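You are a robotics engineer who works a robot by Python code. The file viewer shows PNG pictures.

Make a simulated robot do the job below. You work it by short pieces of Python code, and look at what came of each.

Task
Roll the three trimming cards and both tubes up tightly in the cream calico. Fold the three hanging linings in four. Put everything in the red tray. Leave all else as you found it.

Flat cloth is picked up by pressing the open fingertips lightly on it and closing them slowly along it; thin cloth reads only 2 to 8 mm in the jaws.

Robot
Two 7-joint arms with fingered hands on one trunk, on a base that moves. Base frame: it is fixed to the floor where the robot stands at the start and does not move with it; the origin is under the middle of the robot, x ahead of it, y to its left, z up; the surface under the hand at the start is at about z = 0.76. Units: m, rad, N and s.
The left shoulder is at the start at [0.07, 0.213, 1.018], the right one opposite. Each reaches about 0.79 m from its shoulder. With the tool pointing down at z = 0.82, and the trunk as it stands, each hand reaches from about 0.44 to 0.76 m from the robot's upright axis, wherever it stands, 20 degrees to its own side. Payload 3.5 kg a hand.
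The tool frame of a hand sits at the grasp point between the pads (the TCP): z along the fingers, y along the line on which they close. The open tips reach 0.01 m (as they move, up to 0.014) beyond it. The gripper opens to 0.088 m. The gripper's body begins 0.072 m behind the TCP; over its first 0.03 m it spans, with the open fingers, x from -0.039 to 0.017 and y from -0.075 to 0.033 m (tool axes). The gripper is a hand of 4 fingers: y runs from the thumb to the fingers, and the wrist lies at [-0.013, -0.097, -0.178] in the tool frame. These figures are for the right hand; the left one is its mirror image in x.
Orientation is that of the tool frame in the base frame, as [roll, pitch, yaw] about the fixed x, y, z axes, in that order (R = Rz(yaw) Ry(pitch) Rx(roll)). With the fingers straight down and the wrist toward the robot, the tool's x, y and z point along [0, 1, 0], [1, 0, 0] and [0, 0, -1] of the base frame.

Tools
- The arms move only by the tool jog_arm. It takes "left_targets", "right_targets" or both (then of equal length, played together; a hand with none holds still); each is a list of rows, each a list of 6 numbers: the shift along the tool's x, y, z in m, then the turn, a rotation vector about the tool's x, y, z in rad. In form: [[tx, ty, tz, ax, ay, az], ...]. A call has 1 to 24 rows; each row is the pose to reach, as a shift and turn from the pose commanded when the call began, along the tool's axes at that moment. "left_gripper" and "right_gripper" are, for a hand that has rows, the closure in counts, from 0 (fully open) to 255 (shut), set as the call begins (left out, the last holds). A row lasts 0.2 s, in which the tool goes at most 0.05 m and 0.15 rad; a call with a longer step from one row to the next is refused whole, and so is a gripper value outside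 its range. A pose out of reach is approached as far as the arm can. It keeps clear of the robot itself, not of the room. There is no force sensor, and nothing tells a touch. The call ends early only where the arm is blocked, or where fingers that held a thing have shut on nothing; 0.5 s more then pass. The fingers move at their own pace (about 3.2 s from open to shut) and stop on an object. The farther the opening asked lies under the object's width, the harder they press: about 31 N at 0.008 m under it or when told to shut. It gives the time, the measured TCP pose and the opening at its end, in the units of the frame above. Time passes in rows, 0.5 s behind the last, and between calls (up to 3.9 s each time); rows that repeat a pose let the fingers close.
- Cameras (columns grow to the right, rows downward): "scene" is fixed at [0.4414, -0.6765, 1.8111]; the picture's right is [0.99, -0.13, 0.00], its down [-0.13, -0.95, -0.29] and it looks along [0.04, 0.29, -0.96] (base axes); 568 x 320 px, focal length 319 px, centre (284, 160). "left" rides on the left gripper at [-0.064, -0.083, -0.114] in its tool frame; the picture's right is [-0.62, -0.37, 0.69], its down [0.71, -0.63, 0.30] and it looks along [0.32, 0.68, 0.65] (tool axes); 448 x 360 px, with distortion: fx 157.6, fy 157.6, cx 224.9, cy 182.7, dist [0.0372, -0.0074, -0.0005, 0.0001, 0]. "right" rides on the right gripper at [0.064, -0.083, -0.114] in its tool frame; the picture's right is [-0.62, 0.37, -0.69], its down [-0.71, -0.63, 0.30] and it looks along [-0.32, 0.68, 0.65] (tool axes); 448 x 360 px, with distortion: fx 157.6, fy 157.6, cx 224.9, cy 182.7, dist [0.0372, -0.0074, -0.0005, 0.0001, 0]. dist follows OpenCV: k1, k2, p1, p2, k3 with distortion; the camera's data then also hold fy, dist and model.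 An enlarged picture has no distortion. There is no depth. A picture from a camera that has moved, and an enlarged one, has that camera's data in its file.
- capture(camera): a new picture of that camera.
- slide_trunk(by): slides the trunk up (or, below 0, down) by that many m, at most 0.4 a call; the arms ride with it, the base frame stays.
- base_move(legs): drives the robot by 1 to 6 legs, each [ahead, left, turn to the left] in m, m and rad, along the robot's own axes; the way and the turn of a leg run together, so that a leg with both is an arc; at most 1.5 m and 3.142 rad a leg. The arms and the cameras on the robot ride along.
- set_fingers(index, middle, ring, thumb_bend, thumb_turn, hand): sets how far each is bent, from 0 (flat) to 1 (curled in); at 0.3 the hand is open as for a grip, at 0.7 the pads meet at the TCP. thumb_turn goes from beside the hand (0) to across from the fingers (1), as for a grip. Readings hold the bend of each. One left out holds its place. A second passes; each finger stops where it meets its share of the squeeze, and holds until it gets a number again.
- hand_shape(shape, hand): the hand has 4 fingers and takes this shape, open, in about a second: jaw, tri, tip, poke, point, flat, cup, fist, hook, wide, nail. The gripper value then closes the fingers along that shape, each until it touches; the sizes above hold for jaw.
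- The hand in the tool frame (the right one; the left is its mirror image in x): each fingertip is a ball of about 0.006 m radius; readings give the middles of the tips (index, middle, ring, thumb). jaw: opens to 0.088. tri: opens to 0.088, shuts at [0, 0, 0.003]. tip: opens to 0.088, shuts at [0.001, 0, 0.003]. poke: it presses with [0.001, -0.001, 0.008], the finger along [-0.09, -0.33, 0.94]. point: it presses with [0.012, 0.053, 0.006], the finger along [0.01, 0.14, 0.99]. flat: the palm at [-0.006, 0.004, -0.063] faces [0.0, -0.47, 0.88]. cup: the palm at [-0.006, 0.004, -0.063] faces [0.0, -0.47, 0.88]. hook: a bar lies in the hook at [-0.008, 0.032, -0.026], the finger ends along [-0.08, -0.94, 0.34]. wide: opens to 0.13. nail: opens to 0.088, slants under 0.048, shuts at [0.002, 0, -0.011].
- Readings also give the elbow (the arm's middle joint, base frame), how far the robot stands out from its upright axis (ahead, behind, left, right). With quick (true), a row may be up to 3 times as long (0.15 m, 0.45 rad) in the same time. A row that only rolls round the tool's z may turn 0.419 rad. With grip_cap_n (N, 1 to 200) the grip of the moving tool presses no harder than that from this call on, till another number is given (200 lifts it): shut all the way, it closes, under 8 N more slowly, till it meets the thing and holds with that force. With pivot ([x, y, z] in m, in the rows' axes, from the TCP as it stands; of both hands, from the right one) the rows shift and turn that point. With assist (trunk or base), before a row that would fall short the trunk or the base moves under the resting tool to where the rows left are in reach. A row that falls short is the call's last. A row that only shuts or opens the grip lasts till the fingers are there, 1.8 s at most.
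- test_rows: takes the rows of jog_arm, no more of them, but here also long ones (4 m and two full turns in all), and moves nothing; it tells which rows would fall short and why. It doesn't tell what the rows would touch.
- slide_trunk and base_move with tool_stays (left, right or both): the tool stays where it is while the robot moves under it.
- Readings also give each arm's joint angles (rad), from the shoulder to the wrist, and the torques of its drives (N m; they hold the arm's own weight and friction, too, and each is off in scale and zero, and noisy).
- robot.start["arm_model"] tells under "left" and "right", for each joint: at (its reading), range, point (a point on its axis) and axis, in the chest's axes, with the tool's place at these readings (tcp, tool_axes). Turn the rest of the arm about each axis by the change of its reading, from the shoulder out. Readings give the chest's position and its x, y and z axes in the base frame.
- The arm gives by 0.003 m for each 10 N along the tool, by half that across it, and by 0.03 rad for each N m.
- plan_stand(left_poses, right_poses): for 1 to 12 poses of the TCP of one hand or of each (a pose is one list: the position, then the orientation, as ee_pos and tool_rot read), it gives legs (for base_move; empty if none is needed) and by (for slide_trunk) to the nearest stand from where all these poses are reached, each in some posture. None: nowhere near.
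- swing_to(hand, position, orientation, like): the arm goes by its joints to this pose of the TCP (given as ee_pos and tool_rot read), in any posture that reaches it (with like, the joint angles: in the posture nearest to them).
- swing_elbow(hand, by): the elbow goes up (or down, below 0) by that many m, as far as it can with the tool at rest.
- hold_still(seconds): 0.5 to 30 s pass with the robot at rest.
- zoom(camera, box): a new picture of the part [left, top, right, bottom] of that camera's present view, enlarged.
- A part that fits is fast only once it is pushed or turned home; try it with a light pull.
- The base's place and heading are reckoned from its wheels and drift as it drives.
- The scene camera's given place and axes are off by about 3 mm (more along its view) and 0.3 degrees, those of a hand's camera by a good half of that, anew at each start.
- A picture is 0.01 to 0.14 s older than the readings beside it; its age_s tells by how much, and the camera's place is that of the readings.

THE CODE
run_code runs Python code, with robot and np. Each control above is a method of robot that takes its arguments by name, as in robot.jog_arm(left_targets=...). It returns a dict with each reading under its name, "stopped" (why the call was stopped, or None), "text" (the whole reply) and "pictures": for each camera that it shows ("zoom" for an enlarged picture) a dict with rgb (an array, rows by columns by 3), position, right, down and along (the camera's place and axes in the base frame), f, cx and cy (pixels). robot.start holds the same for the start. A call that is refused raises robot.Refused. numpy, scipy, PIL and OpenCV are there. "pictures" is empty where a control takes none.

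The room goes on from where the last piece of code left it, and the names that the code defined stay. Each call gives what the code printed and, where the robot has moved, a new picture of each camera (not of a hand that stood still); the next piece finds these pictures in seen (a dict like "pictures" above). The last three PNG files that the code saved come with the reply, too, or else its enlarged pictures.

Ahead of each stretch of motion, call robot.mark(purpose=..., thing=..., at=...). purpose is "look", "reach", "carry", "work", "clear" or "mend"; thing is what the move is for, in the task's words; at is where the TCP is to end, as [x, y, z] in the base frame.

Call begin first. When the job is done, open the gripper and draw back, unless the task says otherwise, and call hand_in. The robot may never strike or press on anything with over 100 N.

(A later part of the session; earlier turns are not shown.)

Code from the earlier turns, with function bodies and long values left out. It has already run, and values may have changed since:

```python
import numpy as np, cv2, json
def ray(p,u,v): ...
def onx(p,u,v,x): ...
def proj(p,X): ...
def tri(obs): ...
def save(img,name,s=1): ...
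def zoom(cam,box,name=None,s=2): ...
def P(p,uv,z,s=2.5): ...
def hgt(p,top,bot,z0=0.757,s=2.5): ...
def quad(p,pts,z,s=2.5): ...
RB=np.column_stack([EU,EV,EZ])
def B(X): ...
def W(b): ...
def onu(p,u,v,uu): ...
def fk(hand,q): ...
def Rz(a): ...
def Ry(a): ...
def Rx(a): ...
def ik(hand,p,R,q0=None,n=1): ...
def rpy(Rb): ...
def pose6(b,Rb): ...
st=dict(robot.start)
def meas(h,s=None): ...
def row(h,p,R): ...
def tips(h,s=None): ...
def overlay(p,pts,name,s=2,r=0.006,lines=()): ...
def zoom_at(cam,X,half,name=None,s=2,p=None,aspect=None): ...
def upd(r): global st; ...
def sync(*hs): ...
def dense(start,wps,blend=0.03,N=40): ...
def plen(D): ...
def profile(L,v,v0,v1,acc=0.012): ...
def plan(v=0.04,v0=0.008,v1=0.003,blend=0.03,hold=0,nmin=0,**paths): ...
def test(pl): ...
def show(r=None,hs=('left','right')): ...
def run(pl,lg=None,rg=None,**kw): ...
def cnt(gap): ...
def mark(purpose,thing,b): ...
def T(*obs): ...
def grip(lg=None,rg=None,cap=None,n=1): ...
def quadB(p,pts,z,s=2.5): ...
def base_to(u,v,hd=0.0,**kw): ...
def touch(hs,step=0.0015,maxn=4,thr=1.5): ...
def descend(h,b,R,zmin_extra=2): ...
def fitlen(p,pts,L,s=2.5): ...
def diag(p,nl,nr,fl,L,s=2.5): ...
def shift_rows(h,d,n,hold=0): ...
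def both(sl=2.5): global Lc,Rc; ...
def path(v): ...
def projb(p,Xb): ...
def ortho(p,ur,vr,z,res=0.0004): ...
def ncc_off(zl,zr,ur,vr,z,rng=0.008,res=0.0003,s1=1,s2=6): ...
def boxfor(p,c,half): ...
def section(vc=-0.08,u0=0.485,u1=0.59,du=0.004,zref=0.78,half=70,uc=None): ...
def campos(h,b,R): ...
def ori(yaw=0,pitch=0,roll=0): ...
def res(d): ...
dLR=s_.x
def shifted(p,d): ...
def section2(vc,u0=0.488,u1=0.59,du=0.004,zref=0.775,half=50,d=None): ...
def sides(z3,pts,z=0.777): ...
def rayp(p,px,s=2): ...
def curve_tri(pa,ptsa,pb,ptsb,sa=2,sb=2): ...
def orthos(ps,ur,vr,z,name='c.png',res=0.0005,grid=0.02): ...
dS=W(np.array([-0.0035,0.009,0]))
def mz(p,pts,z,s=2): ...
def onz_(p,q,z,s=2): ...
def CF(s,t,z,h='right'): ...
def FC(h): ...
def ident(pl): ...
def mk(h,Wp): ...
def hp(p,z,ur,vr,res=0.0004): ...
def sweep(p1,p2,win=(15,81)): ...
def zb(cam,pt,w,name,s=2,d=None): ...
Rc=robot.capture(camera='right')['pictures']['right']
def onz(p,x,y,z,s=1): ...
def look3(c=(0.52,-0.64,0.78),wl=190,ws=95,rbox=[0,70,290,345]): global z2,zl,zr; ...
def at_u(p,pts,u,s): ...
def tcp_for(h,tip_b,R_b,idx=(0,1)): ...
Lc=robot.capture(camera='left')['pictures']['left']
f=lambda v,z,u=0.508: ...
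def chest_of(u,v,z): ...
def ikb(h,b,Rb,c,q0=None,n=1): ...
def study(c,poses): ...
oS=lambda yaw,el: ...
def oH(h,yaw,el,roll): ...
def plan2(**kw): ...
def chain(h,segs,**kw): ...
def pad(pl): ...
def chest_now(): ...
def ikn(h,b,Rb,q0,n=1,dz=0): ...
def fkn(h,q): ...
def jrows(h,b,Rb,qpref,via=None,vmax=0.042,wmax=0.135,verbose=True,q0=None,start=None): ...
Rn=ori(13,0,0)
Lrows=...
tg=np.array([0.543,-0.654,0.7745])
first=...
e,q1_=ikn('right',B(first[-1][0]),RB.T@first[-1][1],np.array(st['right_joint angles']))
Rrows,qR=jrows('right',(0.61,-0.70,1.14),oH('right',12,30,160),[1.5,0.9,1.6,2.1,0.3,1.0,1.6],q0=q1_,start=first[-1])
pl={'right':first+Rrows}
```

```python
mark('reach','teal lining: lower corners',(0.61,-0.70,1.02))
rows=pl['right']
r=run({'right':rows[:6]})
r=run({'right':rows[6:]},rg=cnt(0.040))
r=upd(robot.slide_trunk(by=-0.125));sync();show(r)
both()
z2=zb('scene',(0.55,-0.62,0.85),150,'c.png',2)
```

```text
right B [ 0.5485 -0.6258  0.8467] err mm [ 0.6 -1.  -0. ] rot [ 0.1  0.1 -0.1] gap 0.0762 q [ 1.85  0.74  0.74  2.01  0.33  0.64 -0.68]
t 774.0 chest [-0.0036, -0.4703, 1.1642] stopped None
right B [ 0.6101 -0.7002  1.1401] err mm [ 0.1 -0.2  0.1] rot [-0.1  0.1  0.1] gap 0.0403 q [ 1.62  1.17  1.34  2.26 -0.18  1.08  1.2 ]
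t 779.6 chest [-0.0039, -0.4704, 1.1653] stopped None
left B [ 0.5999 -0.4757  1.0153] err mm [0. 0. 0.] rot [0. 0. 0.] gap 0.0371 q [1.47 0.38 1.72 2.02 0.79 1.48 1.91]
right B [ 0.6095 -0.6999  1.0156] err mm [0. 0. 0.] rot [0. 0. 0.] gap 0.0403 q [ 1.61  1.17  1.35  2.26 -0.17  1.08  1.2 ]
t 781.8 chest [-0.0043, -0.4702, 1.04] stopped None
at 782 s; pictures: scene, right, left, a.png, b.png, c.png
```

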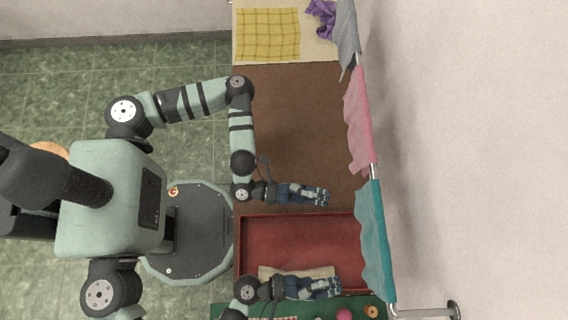

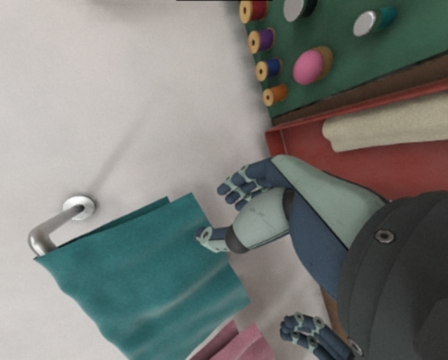

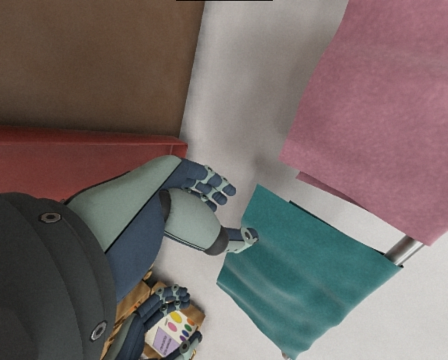

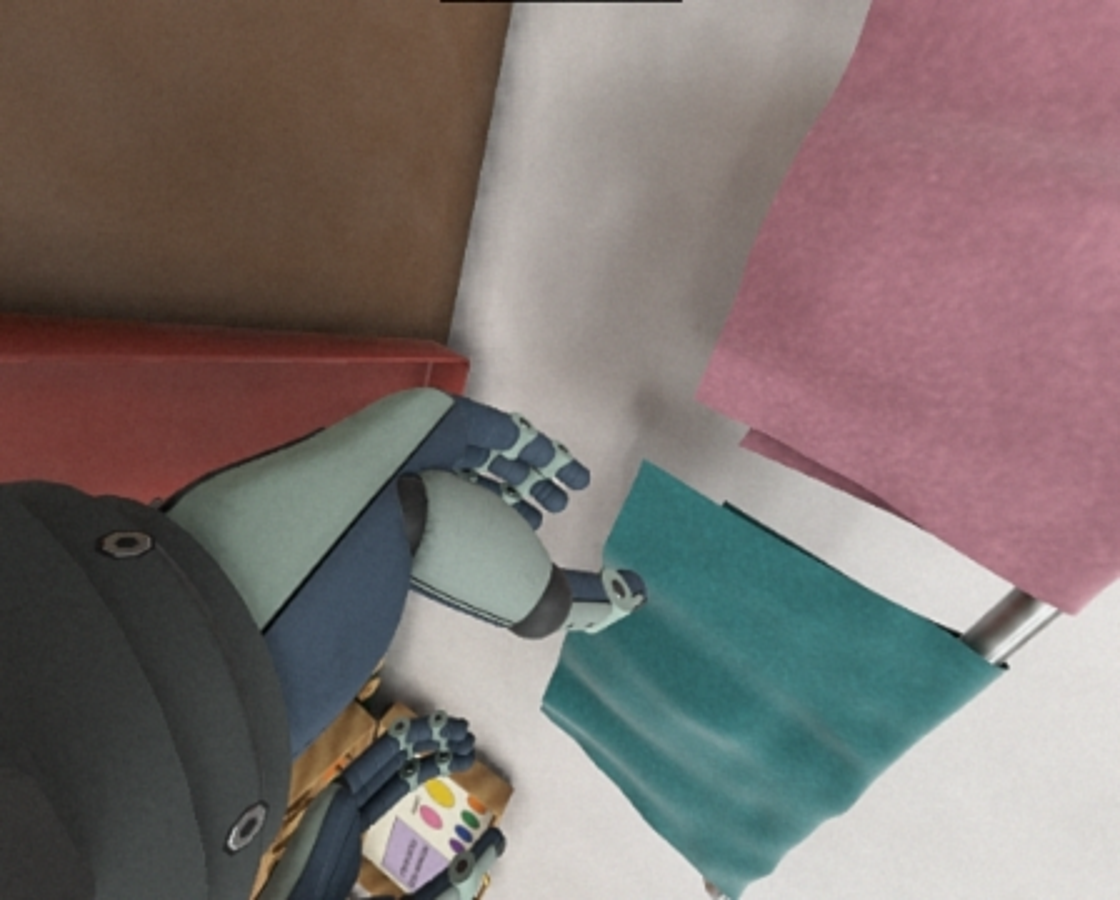

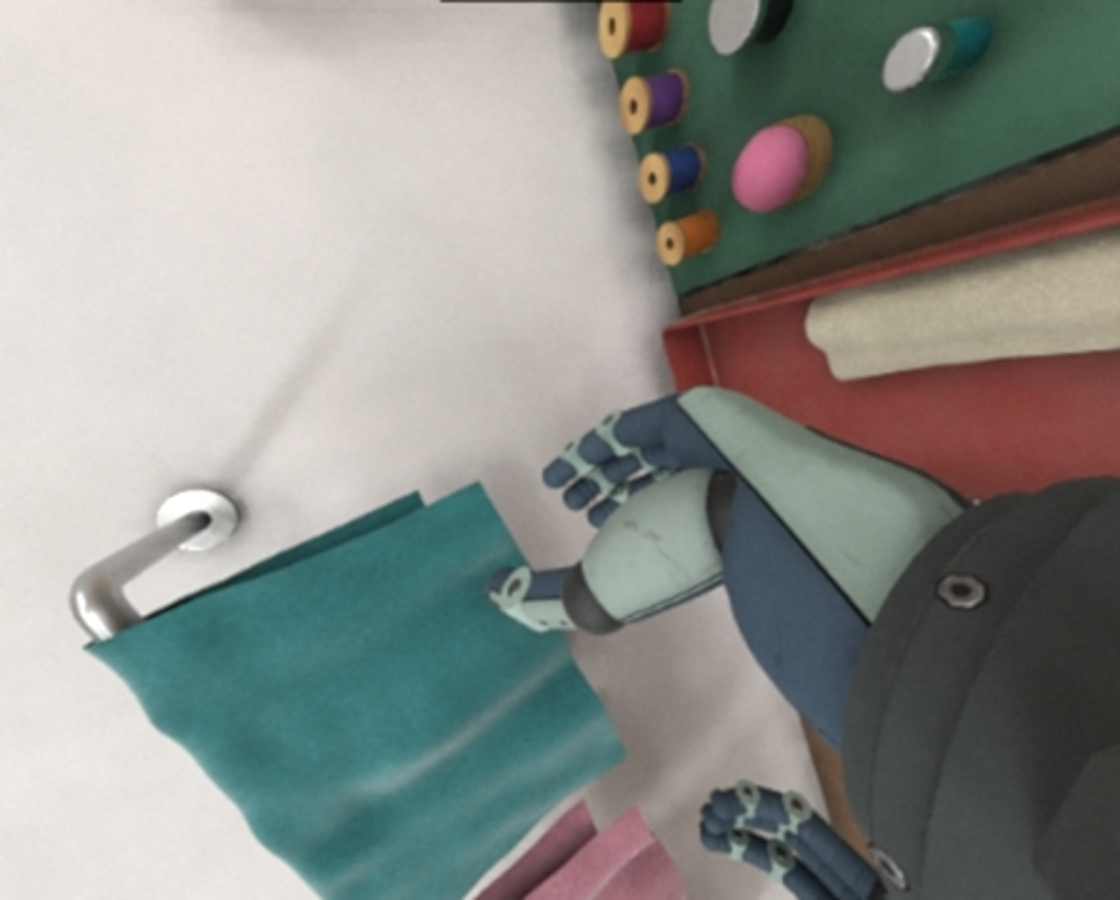

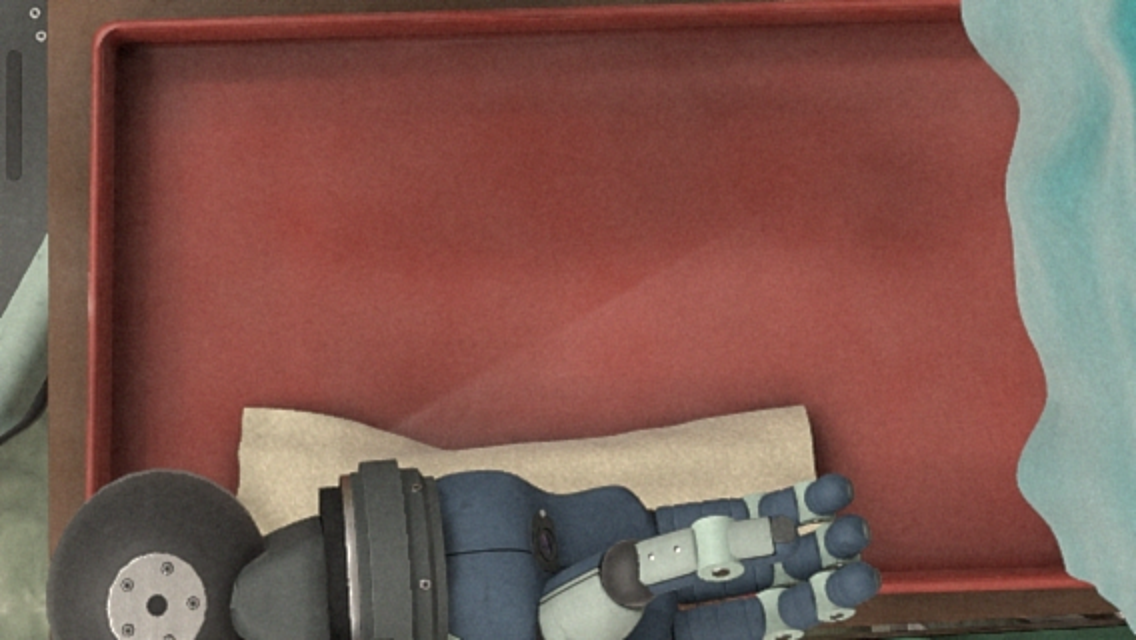

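```python
s=2.5
print('teal L',T((Lc,645,459,s),(Rc,627,754,s)))
print('teal R',T((Lc,541,708,s),(Rc,480,481,s)))
print('teal L back',T((Lc,727,502,s),(Rc,560,792,s)))
print('pink R',T((Lc,698,400,s),(Rc,639,808,s)),'back',T((Lc,741,446,s),(Rc,585,800,s)))
print('L tips',B(tips('left')));print('R tips',B(tips('right')))
print('L tips in R cam',[np.round(np.array(projb(Rc,q))*s) for q in B(tips('left'))])
print('R tips in L cam',[np.round(np.array(projb(Lc,q))*s) for q in B(tips('right'))])
zt=zoom('scene',[300,175,400,315],'c.png',2)
print([np.round(np.array(projb(zt,q))*2) for q in np.r_[B(tips('left')),B(tips('right'))]])
za=zoom('left',[140,260,240,360],'a.png',2.5);zb_=zoom('right',[230,280,330,360],'b.png',2.5)
print([np.round(np.array(projb(za,q))*s) for q in B(tips('right'))],[np.round(np.array(projb(zb_,q))*s) for q in B(tips('left'))])
```

```text
teal L (array([ 0.697 , -0.4709,  1.0095]), array([0.0007, 0.0007]))
teal R (array([ 0.7001, -0.7049,  1.0167]), array([0.0003, 0.0003]))
teal L back (array([ 0.7064, -0.4751,  1.0616]), array([0.0001, 0.0001]))
pink R (array([ 0.6945, -0.4268,  1.0208]), array([0.0023, 0.0023])) back (array([ 0.7137, -0.4438,  1.0516]), array([0.0021, 0.0021]))
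L tips [[ 0.6185 -0.468   0.9974]
 [ 0.6152 -0.4817  0.9933]
 [ 0.6104 -0.4948  0.987 ]
 [ 0.5879 -0.4807  1.0382]]
R tips [[ 0.626  -0.7108  0.9971]
 [ 0.6259 -0.697   0.994 ]
 [ 0.6234 -0.6846  0.9866]
 [ 0.5979 -0.6929  1.0401]]
L tips in R cam [array([723., 855.]), array([725., 839.]), array([734., 822.]), array([705., 978.])]
R tips in L cam [array([459., 779.]), array([460., 764.]), array([453., 749.]), array([488., 864.])]
[array([465.,  61.]), array([460.,  86.]), array([452., 111.]), array([420.,  70.]), array([520., 519.]), array([516., 490.]), array([507., 464.]), array([474., 491.])]
[array([502., 471.]), array([506., 417.]), array([480., 361.]), array([611., 771.])] [array([657., 688.]), array([670., 620.]), array([708., 549.]), array([ 571., 1216.])]
at 782 s; pictures: c.png, a.png, b.png
```

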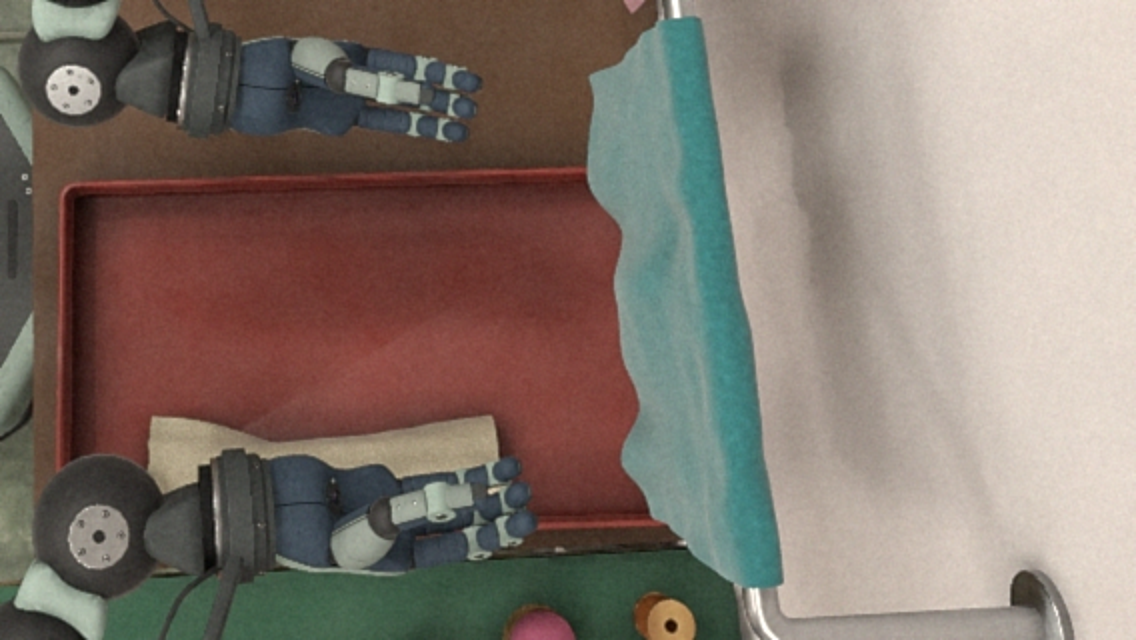

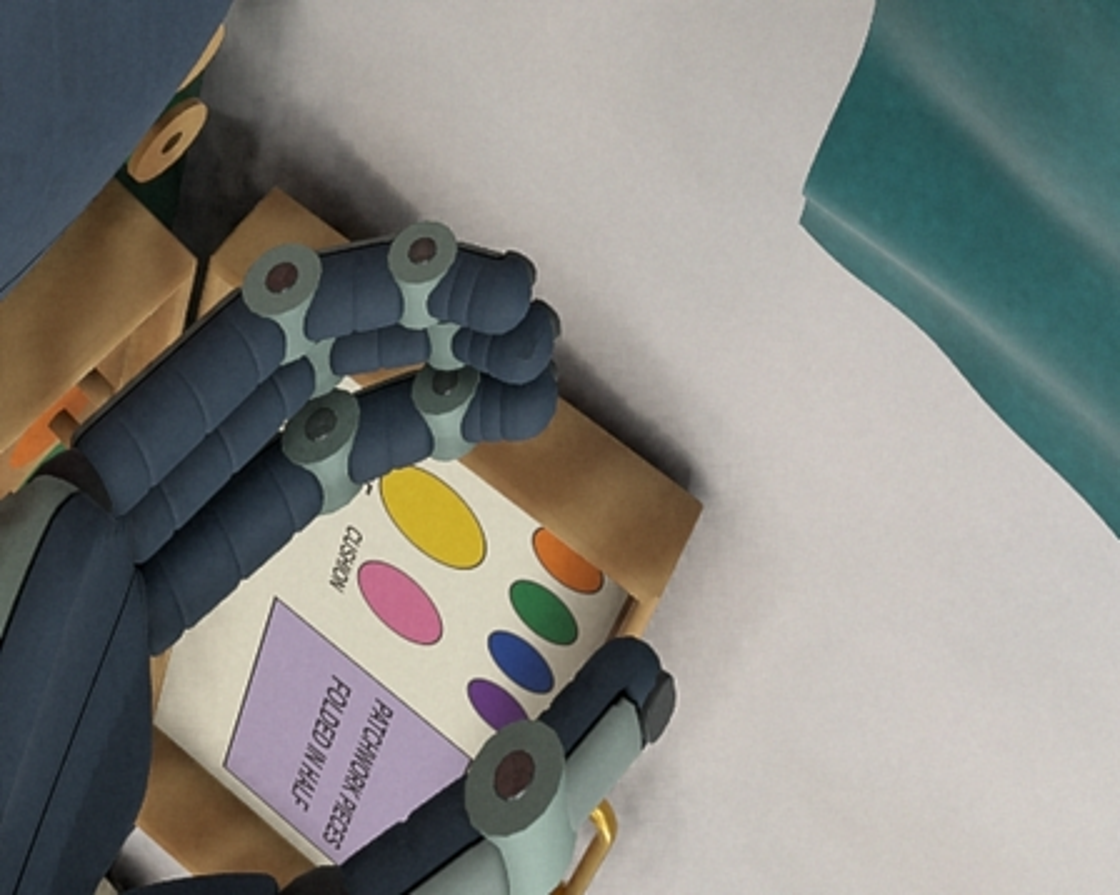

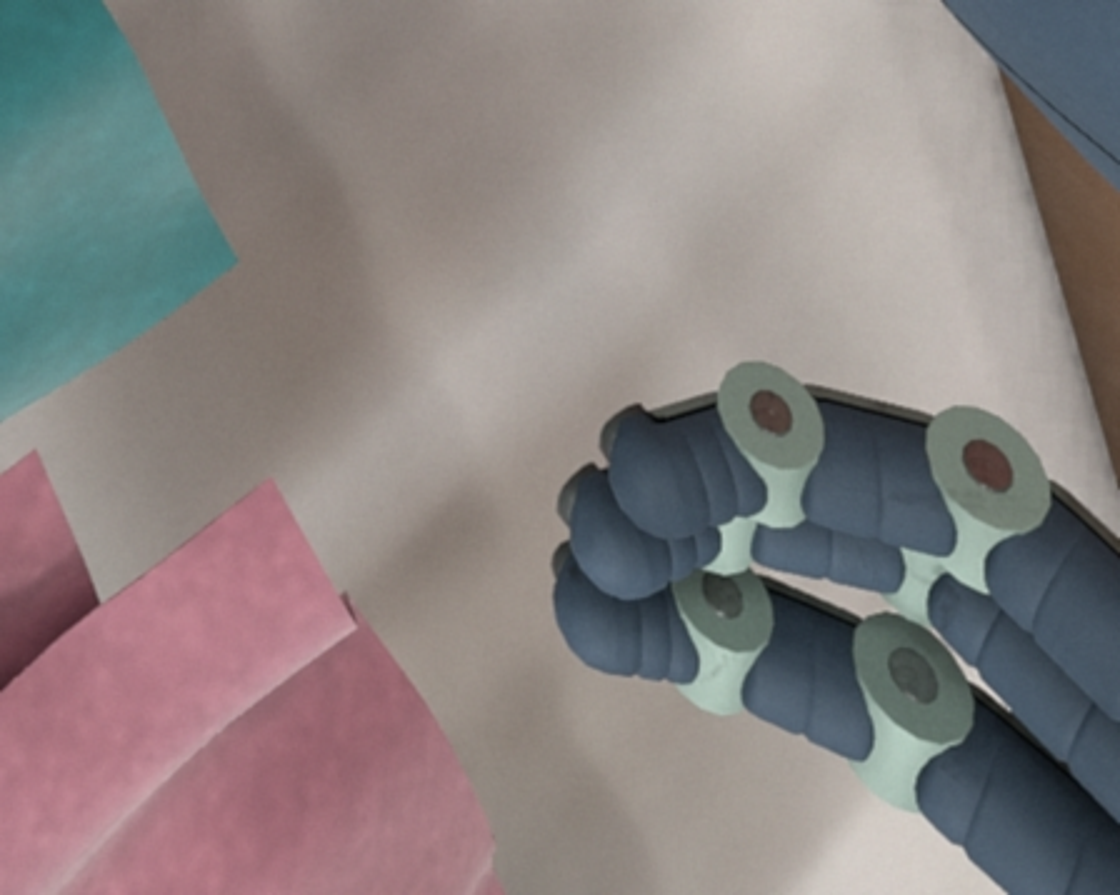

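```python
from PIL import Image
r=robot.capture(camera='scene')
S=r['pictures']['scene']
Image.fromarray(S['rgb']).resize((568*2,320*2),Image.LANCZOS).save('a.png')
both()
print(meas('left'),meas('right'))
```

```text
(array([ 0.5571, -0.5252,  1.0153]), array([[-0.2399,  0.5691,  0.7865],
       [-0.9235,  0.116 , -0.3657],
       [-0.2993, -0.814 ,  0.4977]])) (array([ 0.5475, -0.7494,  1.0156]), array([[-0.0536,  0.5092,  0.859 ],
       [-0.9532, -0.2823,  0.1078],
       [ 0.2974, -0.813 ,  0.5005]]))
at 782 s; pictures: a.png, b.png
```

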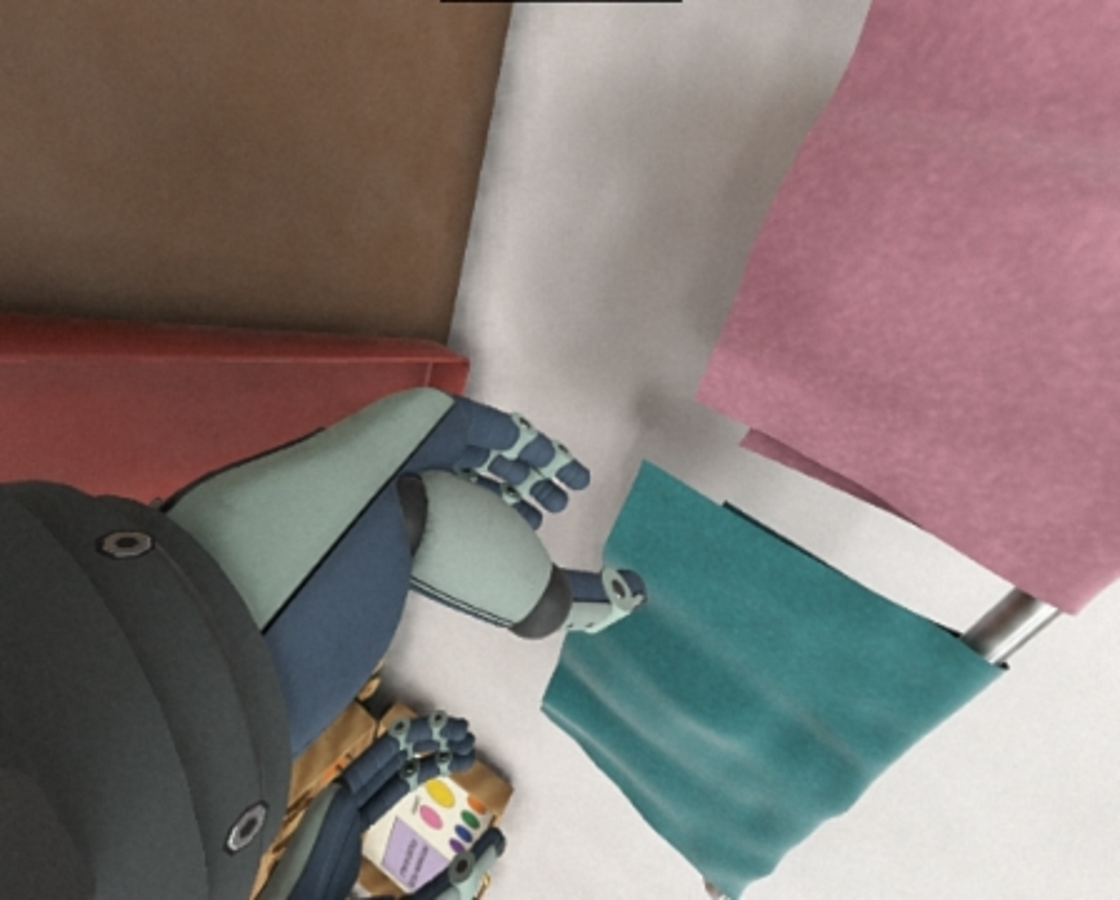

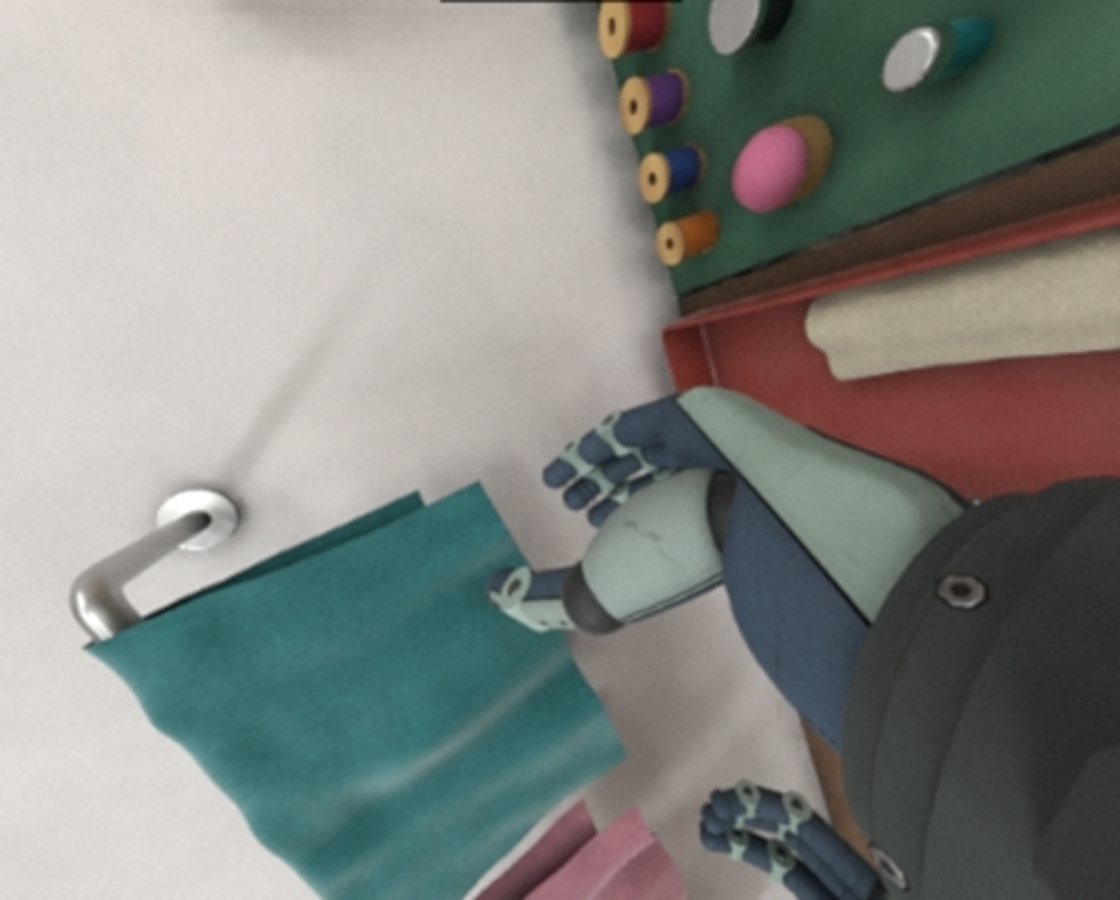

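```python
Sz=zoom('scene',[284,60,484,172],'a.png',2)
print(Sz['rgb'].shape)
for h in ('left','right'):
    print(h,B(meas(h)[0]).round(4),'\n',B(tips(h)).round(4))
print(dS,dLR)
Image.fromarray(S['rgb']).resize((568*2,320*2),Image.LANCZOS).save('b.png')
```

```text
(320, 568, 3)
left [ 0.5999 -0.4757  1.0153] 
 [[ 0.6185 -0.468   0.9974]
 [ 0.6152 -0.4817  0.9933]
 [ 0.6104 -0.4948  0.987 ]
 [ 0.5879 -0.4807  1.0382]]
right [ 0.6095 -0.6999  1.0156] 
 [[ 0.626  -0.7108  0.9971]
 [ 0.6259 -0.697   0.994 ]
 [ 0.6234 -0.6846  0.9866]
 [ 0.5979 -0.6929  1.0401]]
[-0.0027  0.0093  0.    ] [ 0.0012 -0.0058  0.0041]
at 782 s; pictures: a.png, b.png
```

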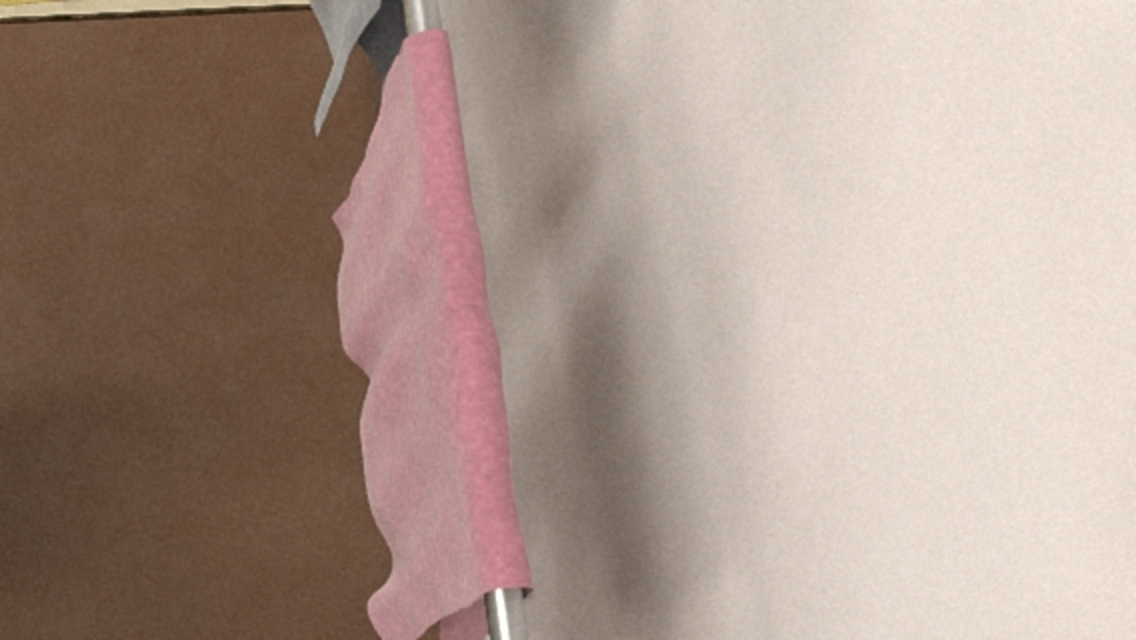

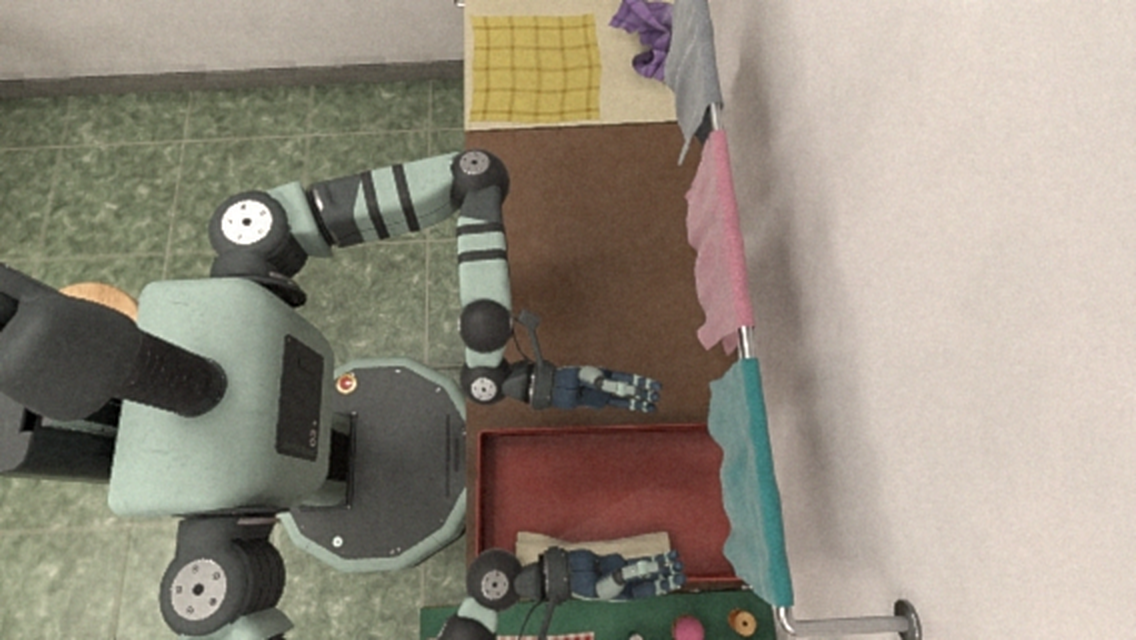

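```python
Sz1=zoom('scene',[290,165,390,221],'a.png',2)
Sz2=zoom('scene',[300,256,400,312],'b.png',2)
for p,h in ((Sz1,'left'),(Sz2,'right')):
    for t in B(tips(h)): print(h,np.round(np.array(projb(p,t))*2,0), np.round(np.array(projb(shifted(p,dS),t))*2,0))
```

```text
left [426. 266.] [444. 304.]
left [414. 329.] [433. 368.]
left [395. 392.] [413. 431.]
left [314. 291.] [334. 331.]
right [449. 371.] [470. 416.]
right [440. 299.] [461. 344.]
right [417. 235.] [437. 279.]
right [335. 301.] [357. 348.]
at 782 s; pictures: a.png, b.png
```

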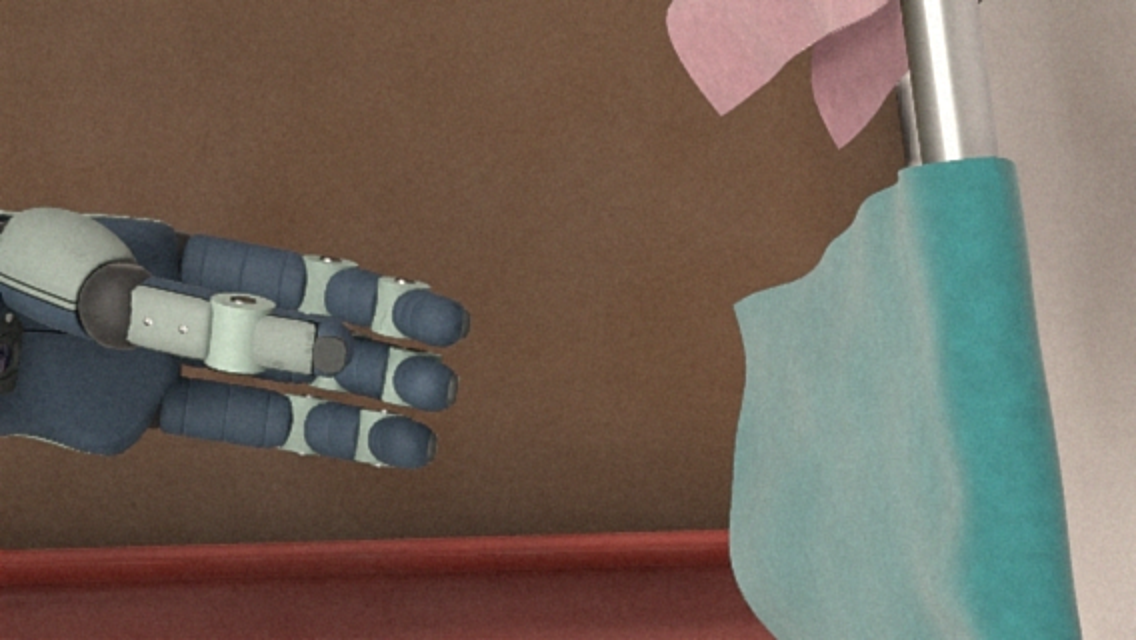

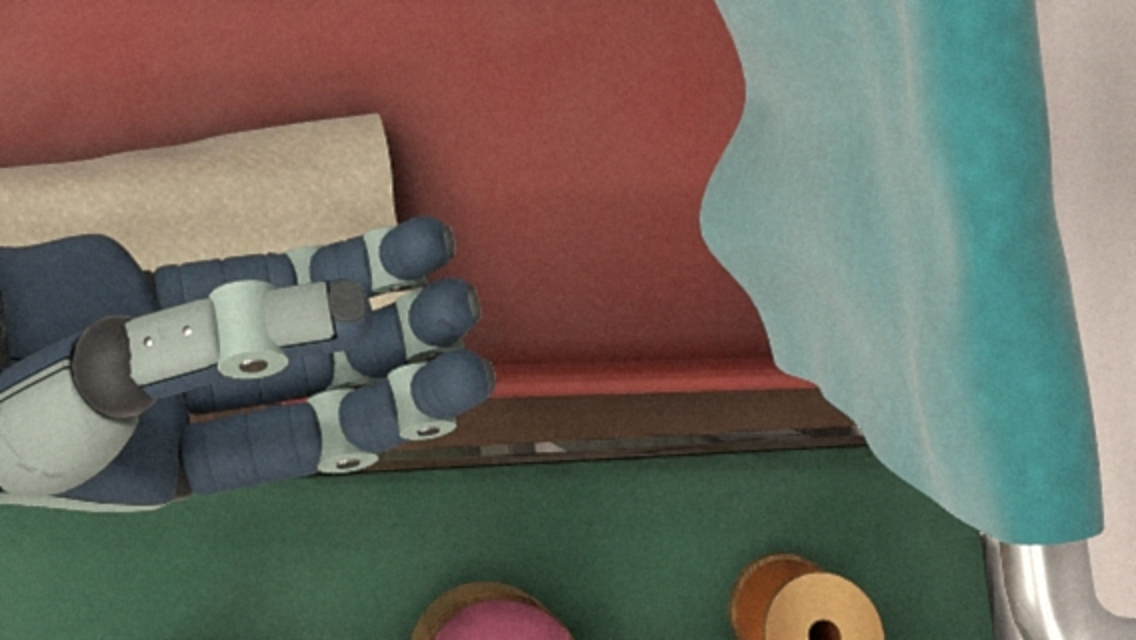

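```python
RL=oH('left',-20,36,160);RR=oH('right',12,36,160)
GL=np.array([0.681,-0.486,1.027]);GR=np.array([0.682,-0.693,1.034])
pl=plan(v=0.025,v0=0.008,v1=0.003,blend=0.015,left=[(GL+[-0.030,0,-0.020],RL),(GL,RL)],right=[(GR+[-0.030,0,-0.020],RR),(GR,RR)])
r=test(pl)
for el in (25,36,45):
  for (u,z) in ((0.47,1.40),(0.50,1.42),(0.45,1.35)):
    p2=plan(v=0.04,left=[(GL,RL),((0.60,-0.486,1.15),RL),((u,-0.486,z),oH('left',-20,el,160))],right=[(GR,RR),((0.60,-0.693,1.15),RR),((u,-0.693,z),oH('right',12,el,160))])
    print(el,u,z,end=' ');test(p2)
```

```text
6 rows: every row is in reach
25 0.47 1.4 16 rows: left hand would fall short: row 13, 14, 15, 16 (row 13: joint 3, 6 at its end (1 is at the shoulder); short by 0.028 m and 0.017 rad; the last pose is in reach with the trunk moved by -0.05 m; with assist the robot looks for a place from which the rows are in reach) | right hand would fall short: row 16 (row 16: joint 1, 5 at its end (1 is at the shoulder); short by 0.006 m and 0.0 rad; another posture of the arm reaches the last pose; with assist the robot looks for a place from which the rows are in reach)
25 0.5 1.42 16 rows: every row is in reach
25 0.45 1.35 16 rows: left hand would fall short: row 12, 13, 14, 15, 16 (row 12: joint 3, 6 at its end (1 is at the shoulder); short by 0.021 m and 0.017 rad; the last pose is in reach with the trunk moved by -0.1 m; with assist the robot looks for a place from which the rows are in reach) | right hand would fall short: row 15, 16 (row 15: joint 1, 5 at its end (1 is at the shoulder); short by 0.013 m and 0.017 rad; another posture of the arm reaches the last pose; with assist the robot looks for a place from which the rows are in reach)
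36 0.47 1.4 16 rows: every row is in reach
36 0.5 1.42 16 rows: every row is in reach
36 0.45 1.35 16 rows: left hand would fall short: row 15, 16 (row 15: joint 3, 6 at its end (1 is at the shoulder); short by 0.013 m and 0.017 rad; the last pose is in reach with the trunk moved by -0.1 m; with assist the robot looks for a place from which the rows are in reach)
45 0.47 1.4 16 rows: every row is in reach
45 0.5 1.42 16 rows: every row is in reach
45 0.45 1.35 16 rows: every row is in reach
at 782 s; pictures: scene
```

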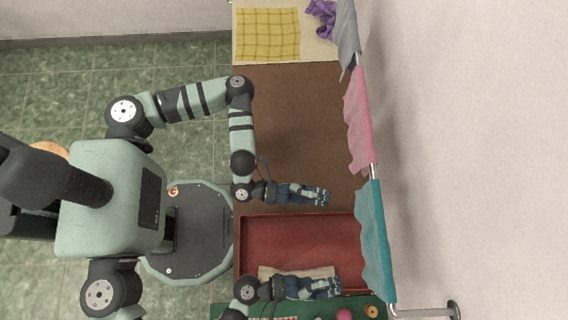

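```python
mark('reach','teal lining',GR)
r=run(pl)
both()
Sz1=zoom('scene',[310,170,410,310],'c.png',2)
for h in ('left','right'): print(B(tips(h)).round(4))
```

```text
left B [ 0.6823 -0.4855  1.0273] err mm [1.3 0.5 0.3] rot [-0.2 -0.  -0. ] gap 0.0371 q [1.94 0.19 1.07 1.68 0.41 1.19 2.21]
right B [ 0.6826 -0.6928  1.0331] err mm [ 0.6  0.2 -0.9] rot [ 0.1 -0.   0.1] gap 0.0403 q [ 1.59  0.98  1.35  1.95 -0.31  0.95  1.16]
t 784.0 chest [-0.0037, -0.4705, 1.0398] stopped None
[[ 0.7025 -0.4786  1.011 ]
 [ 0.6996 -0.4925  1.0072]
 [ 0.6954 -0.5058  1.001 ]
 [ 0.668  -0.4896  1.0491]]
[[ 0.7009 -0.7033  1.0161]
 [ 0.7011 -0.6894  1.0134]
 [ 0.6993 -0.6768  1.0061]
 [ 0.6685 -0.6865  1.0564]]
at 784 s; pictures: scene, right, left, a.png, b.png, c.png
```

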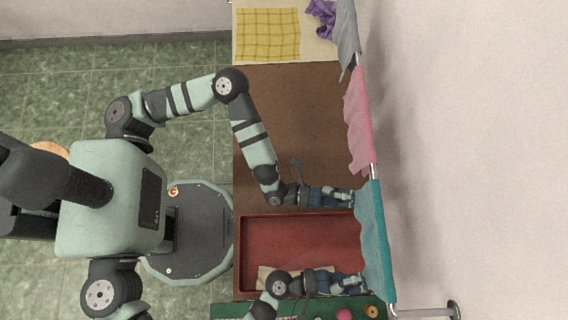

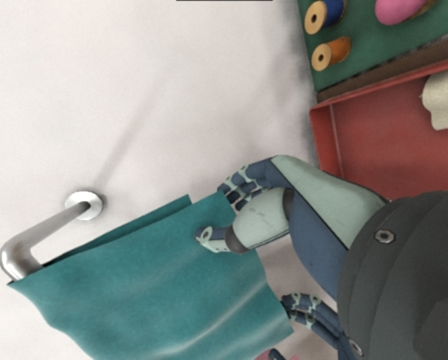

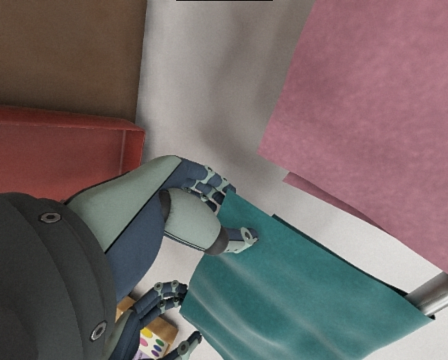

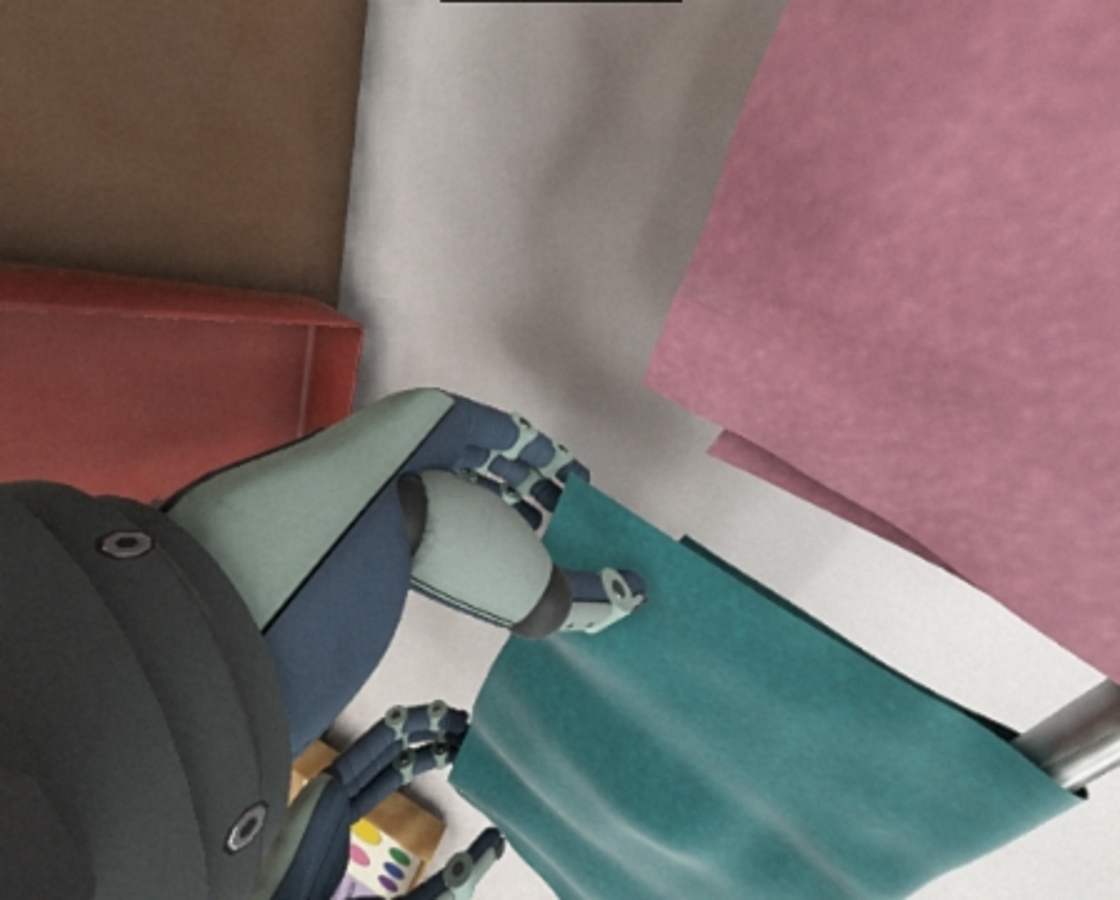

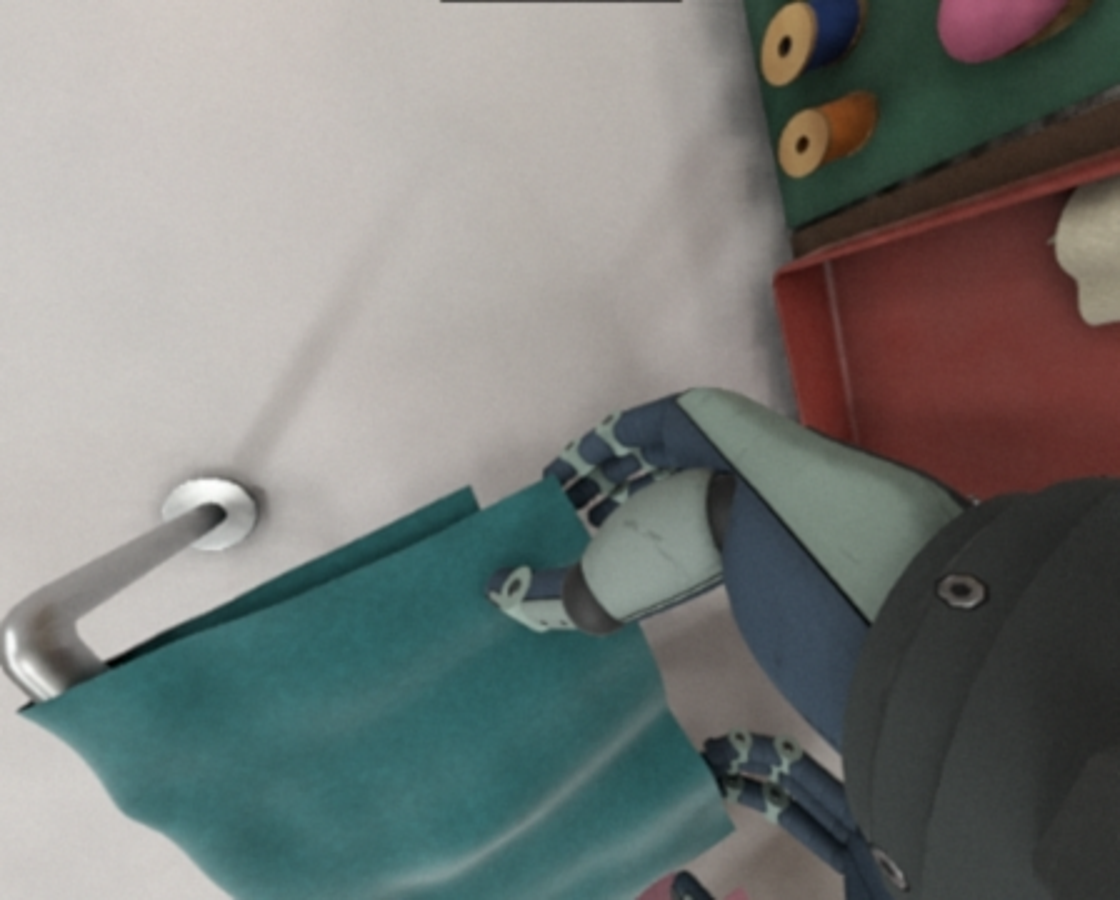

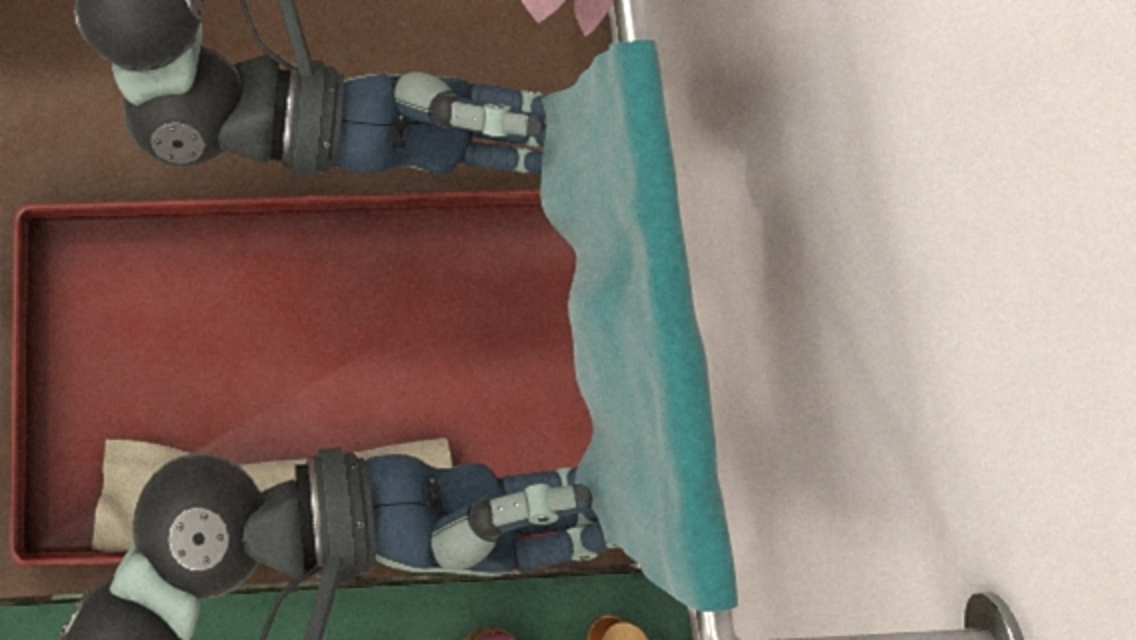

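```python
mark('work','teal lining',GR)
r=grip(255,255,cap=7,n=2)
both()
Zl=zb('left',GL,110,'a.png');Zr=zb('right',GR,110,'b.png')
```

```text
left B [ 0.6823 -0.4855  1.0271] err mm [1.3 0.5 0.1] rot [-0.1 -0.  -0.1] gap 0.0 q [1.94 0.19 1.07 1.68 0.41 1.19 2.21]
right B [ 0.6826 -0.6929  1.0331] err mm [ 0.6  0.1 -0.9] rot [0.1 0.1 0.1] gap 0.0 q [ 1.59  0.98  1.35  1.95 -0.31  0.95  1.16]
t 786.9 chest [-0.0037, -0.4705, 1.0398] stopped None
  tips [[-0.0058, 0.0024, 0.004], [0.0094, 0.0026, 0.0049], [0.024, -0.0009, 0.0005], [-0.0007, -0.0062, 0.0044]] [0.7, 0.71, 0.72, 0.32, 1.0]
  tips [[0.006, 0.0046, 0.0046], [-0.0103, 0.0024, 0.0053], [-0.0227, -0.0022, 0.0001], [-0.0011, -0.0073, 0.0042]] [0.67, 0.7, 0.72, 0.19, 1.0]
at 787 s; pictures: scene, right, left, a.png, b.png
```

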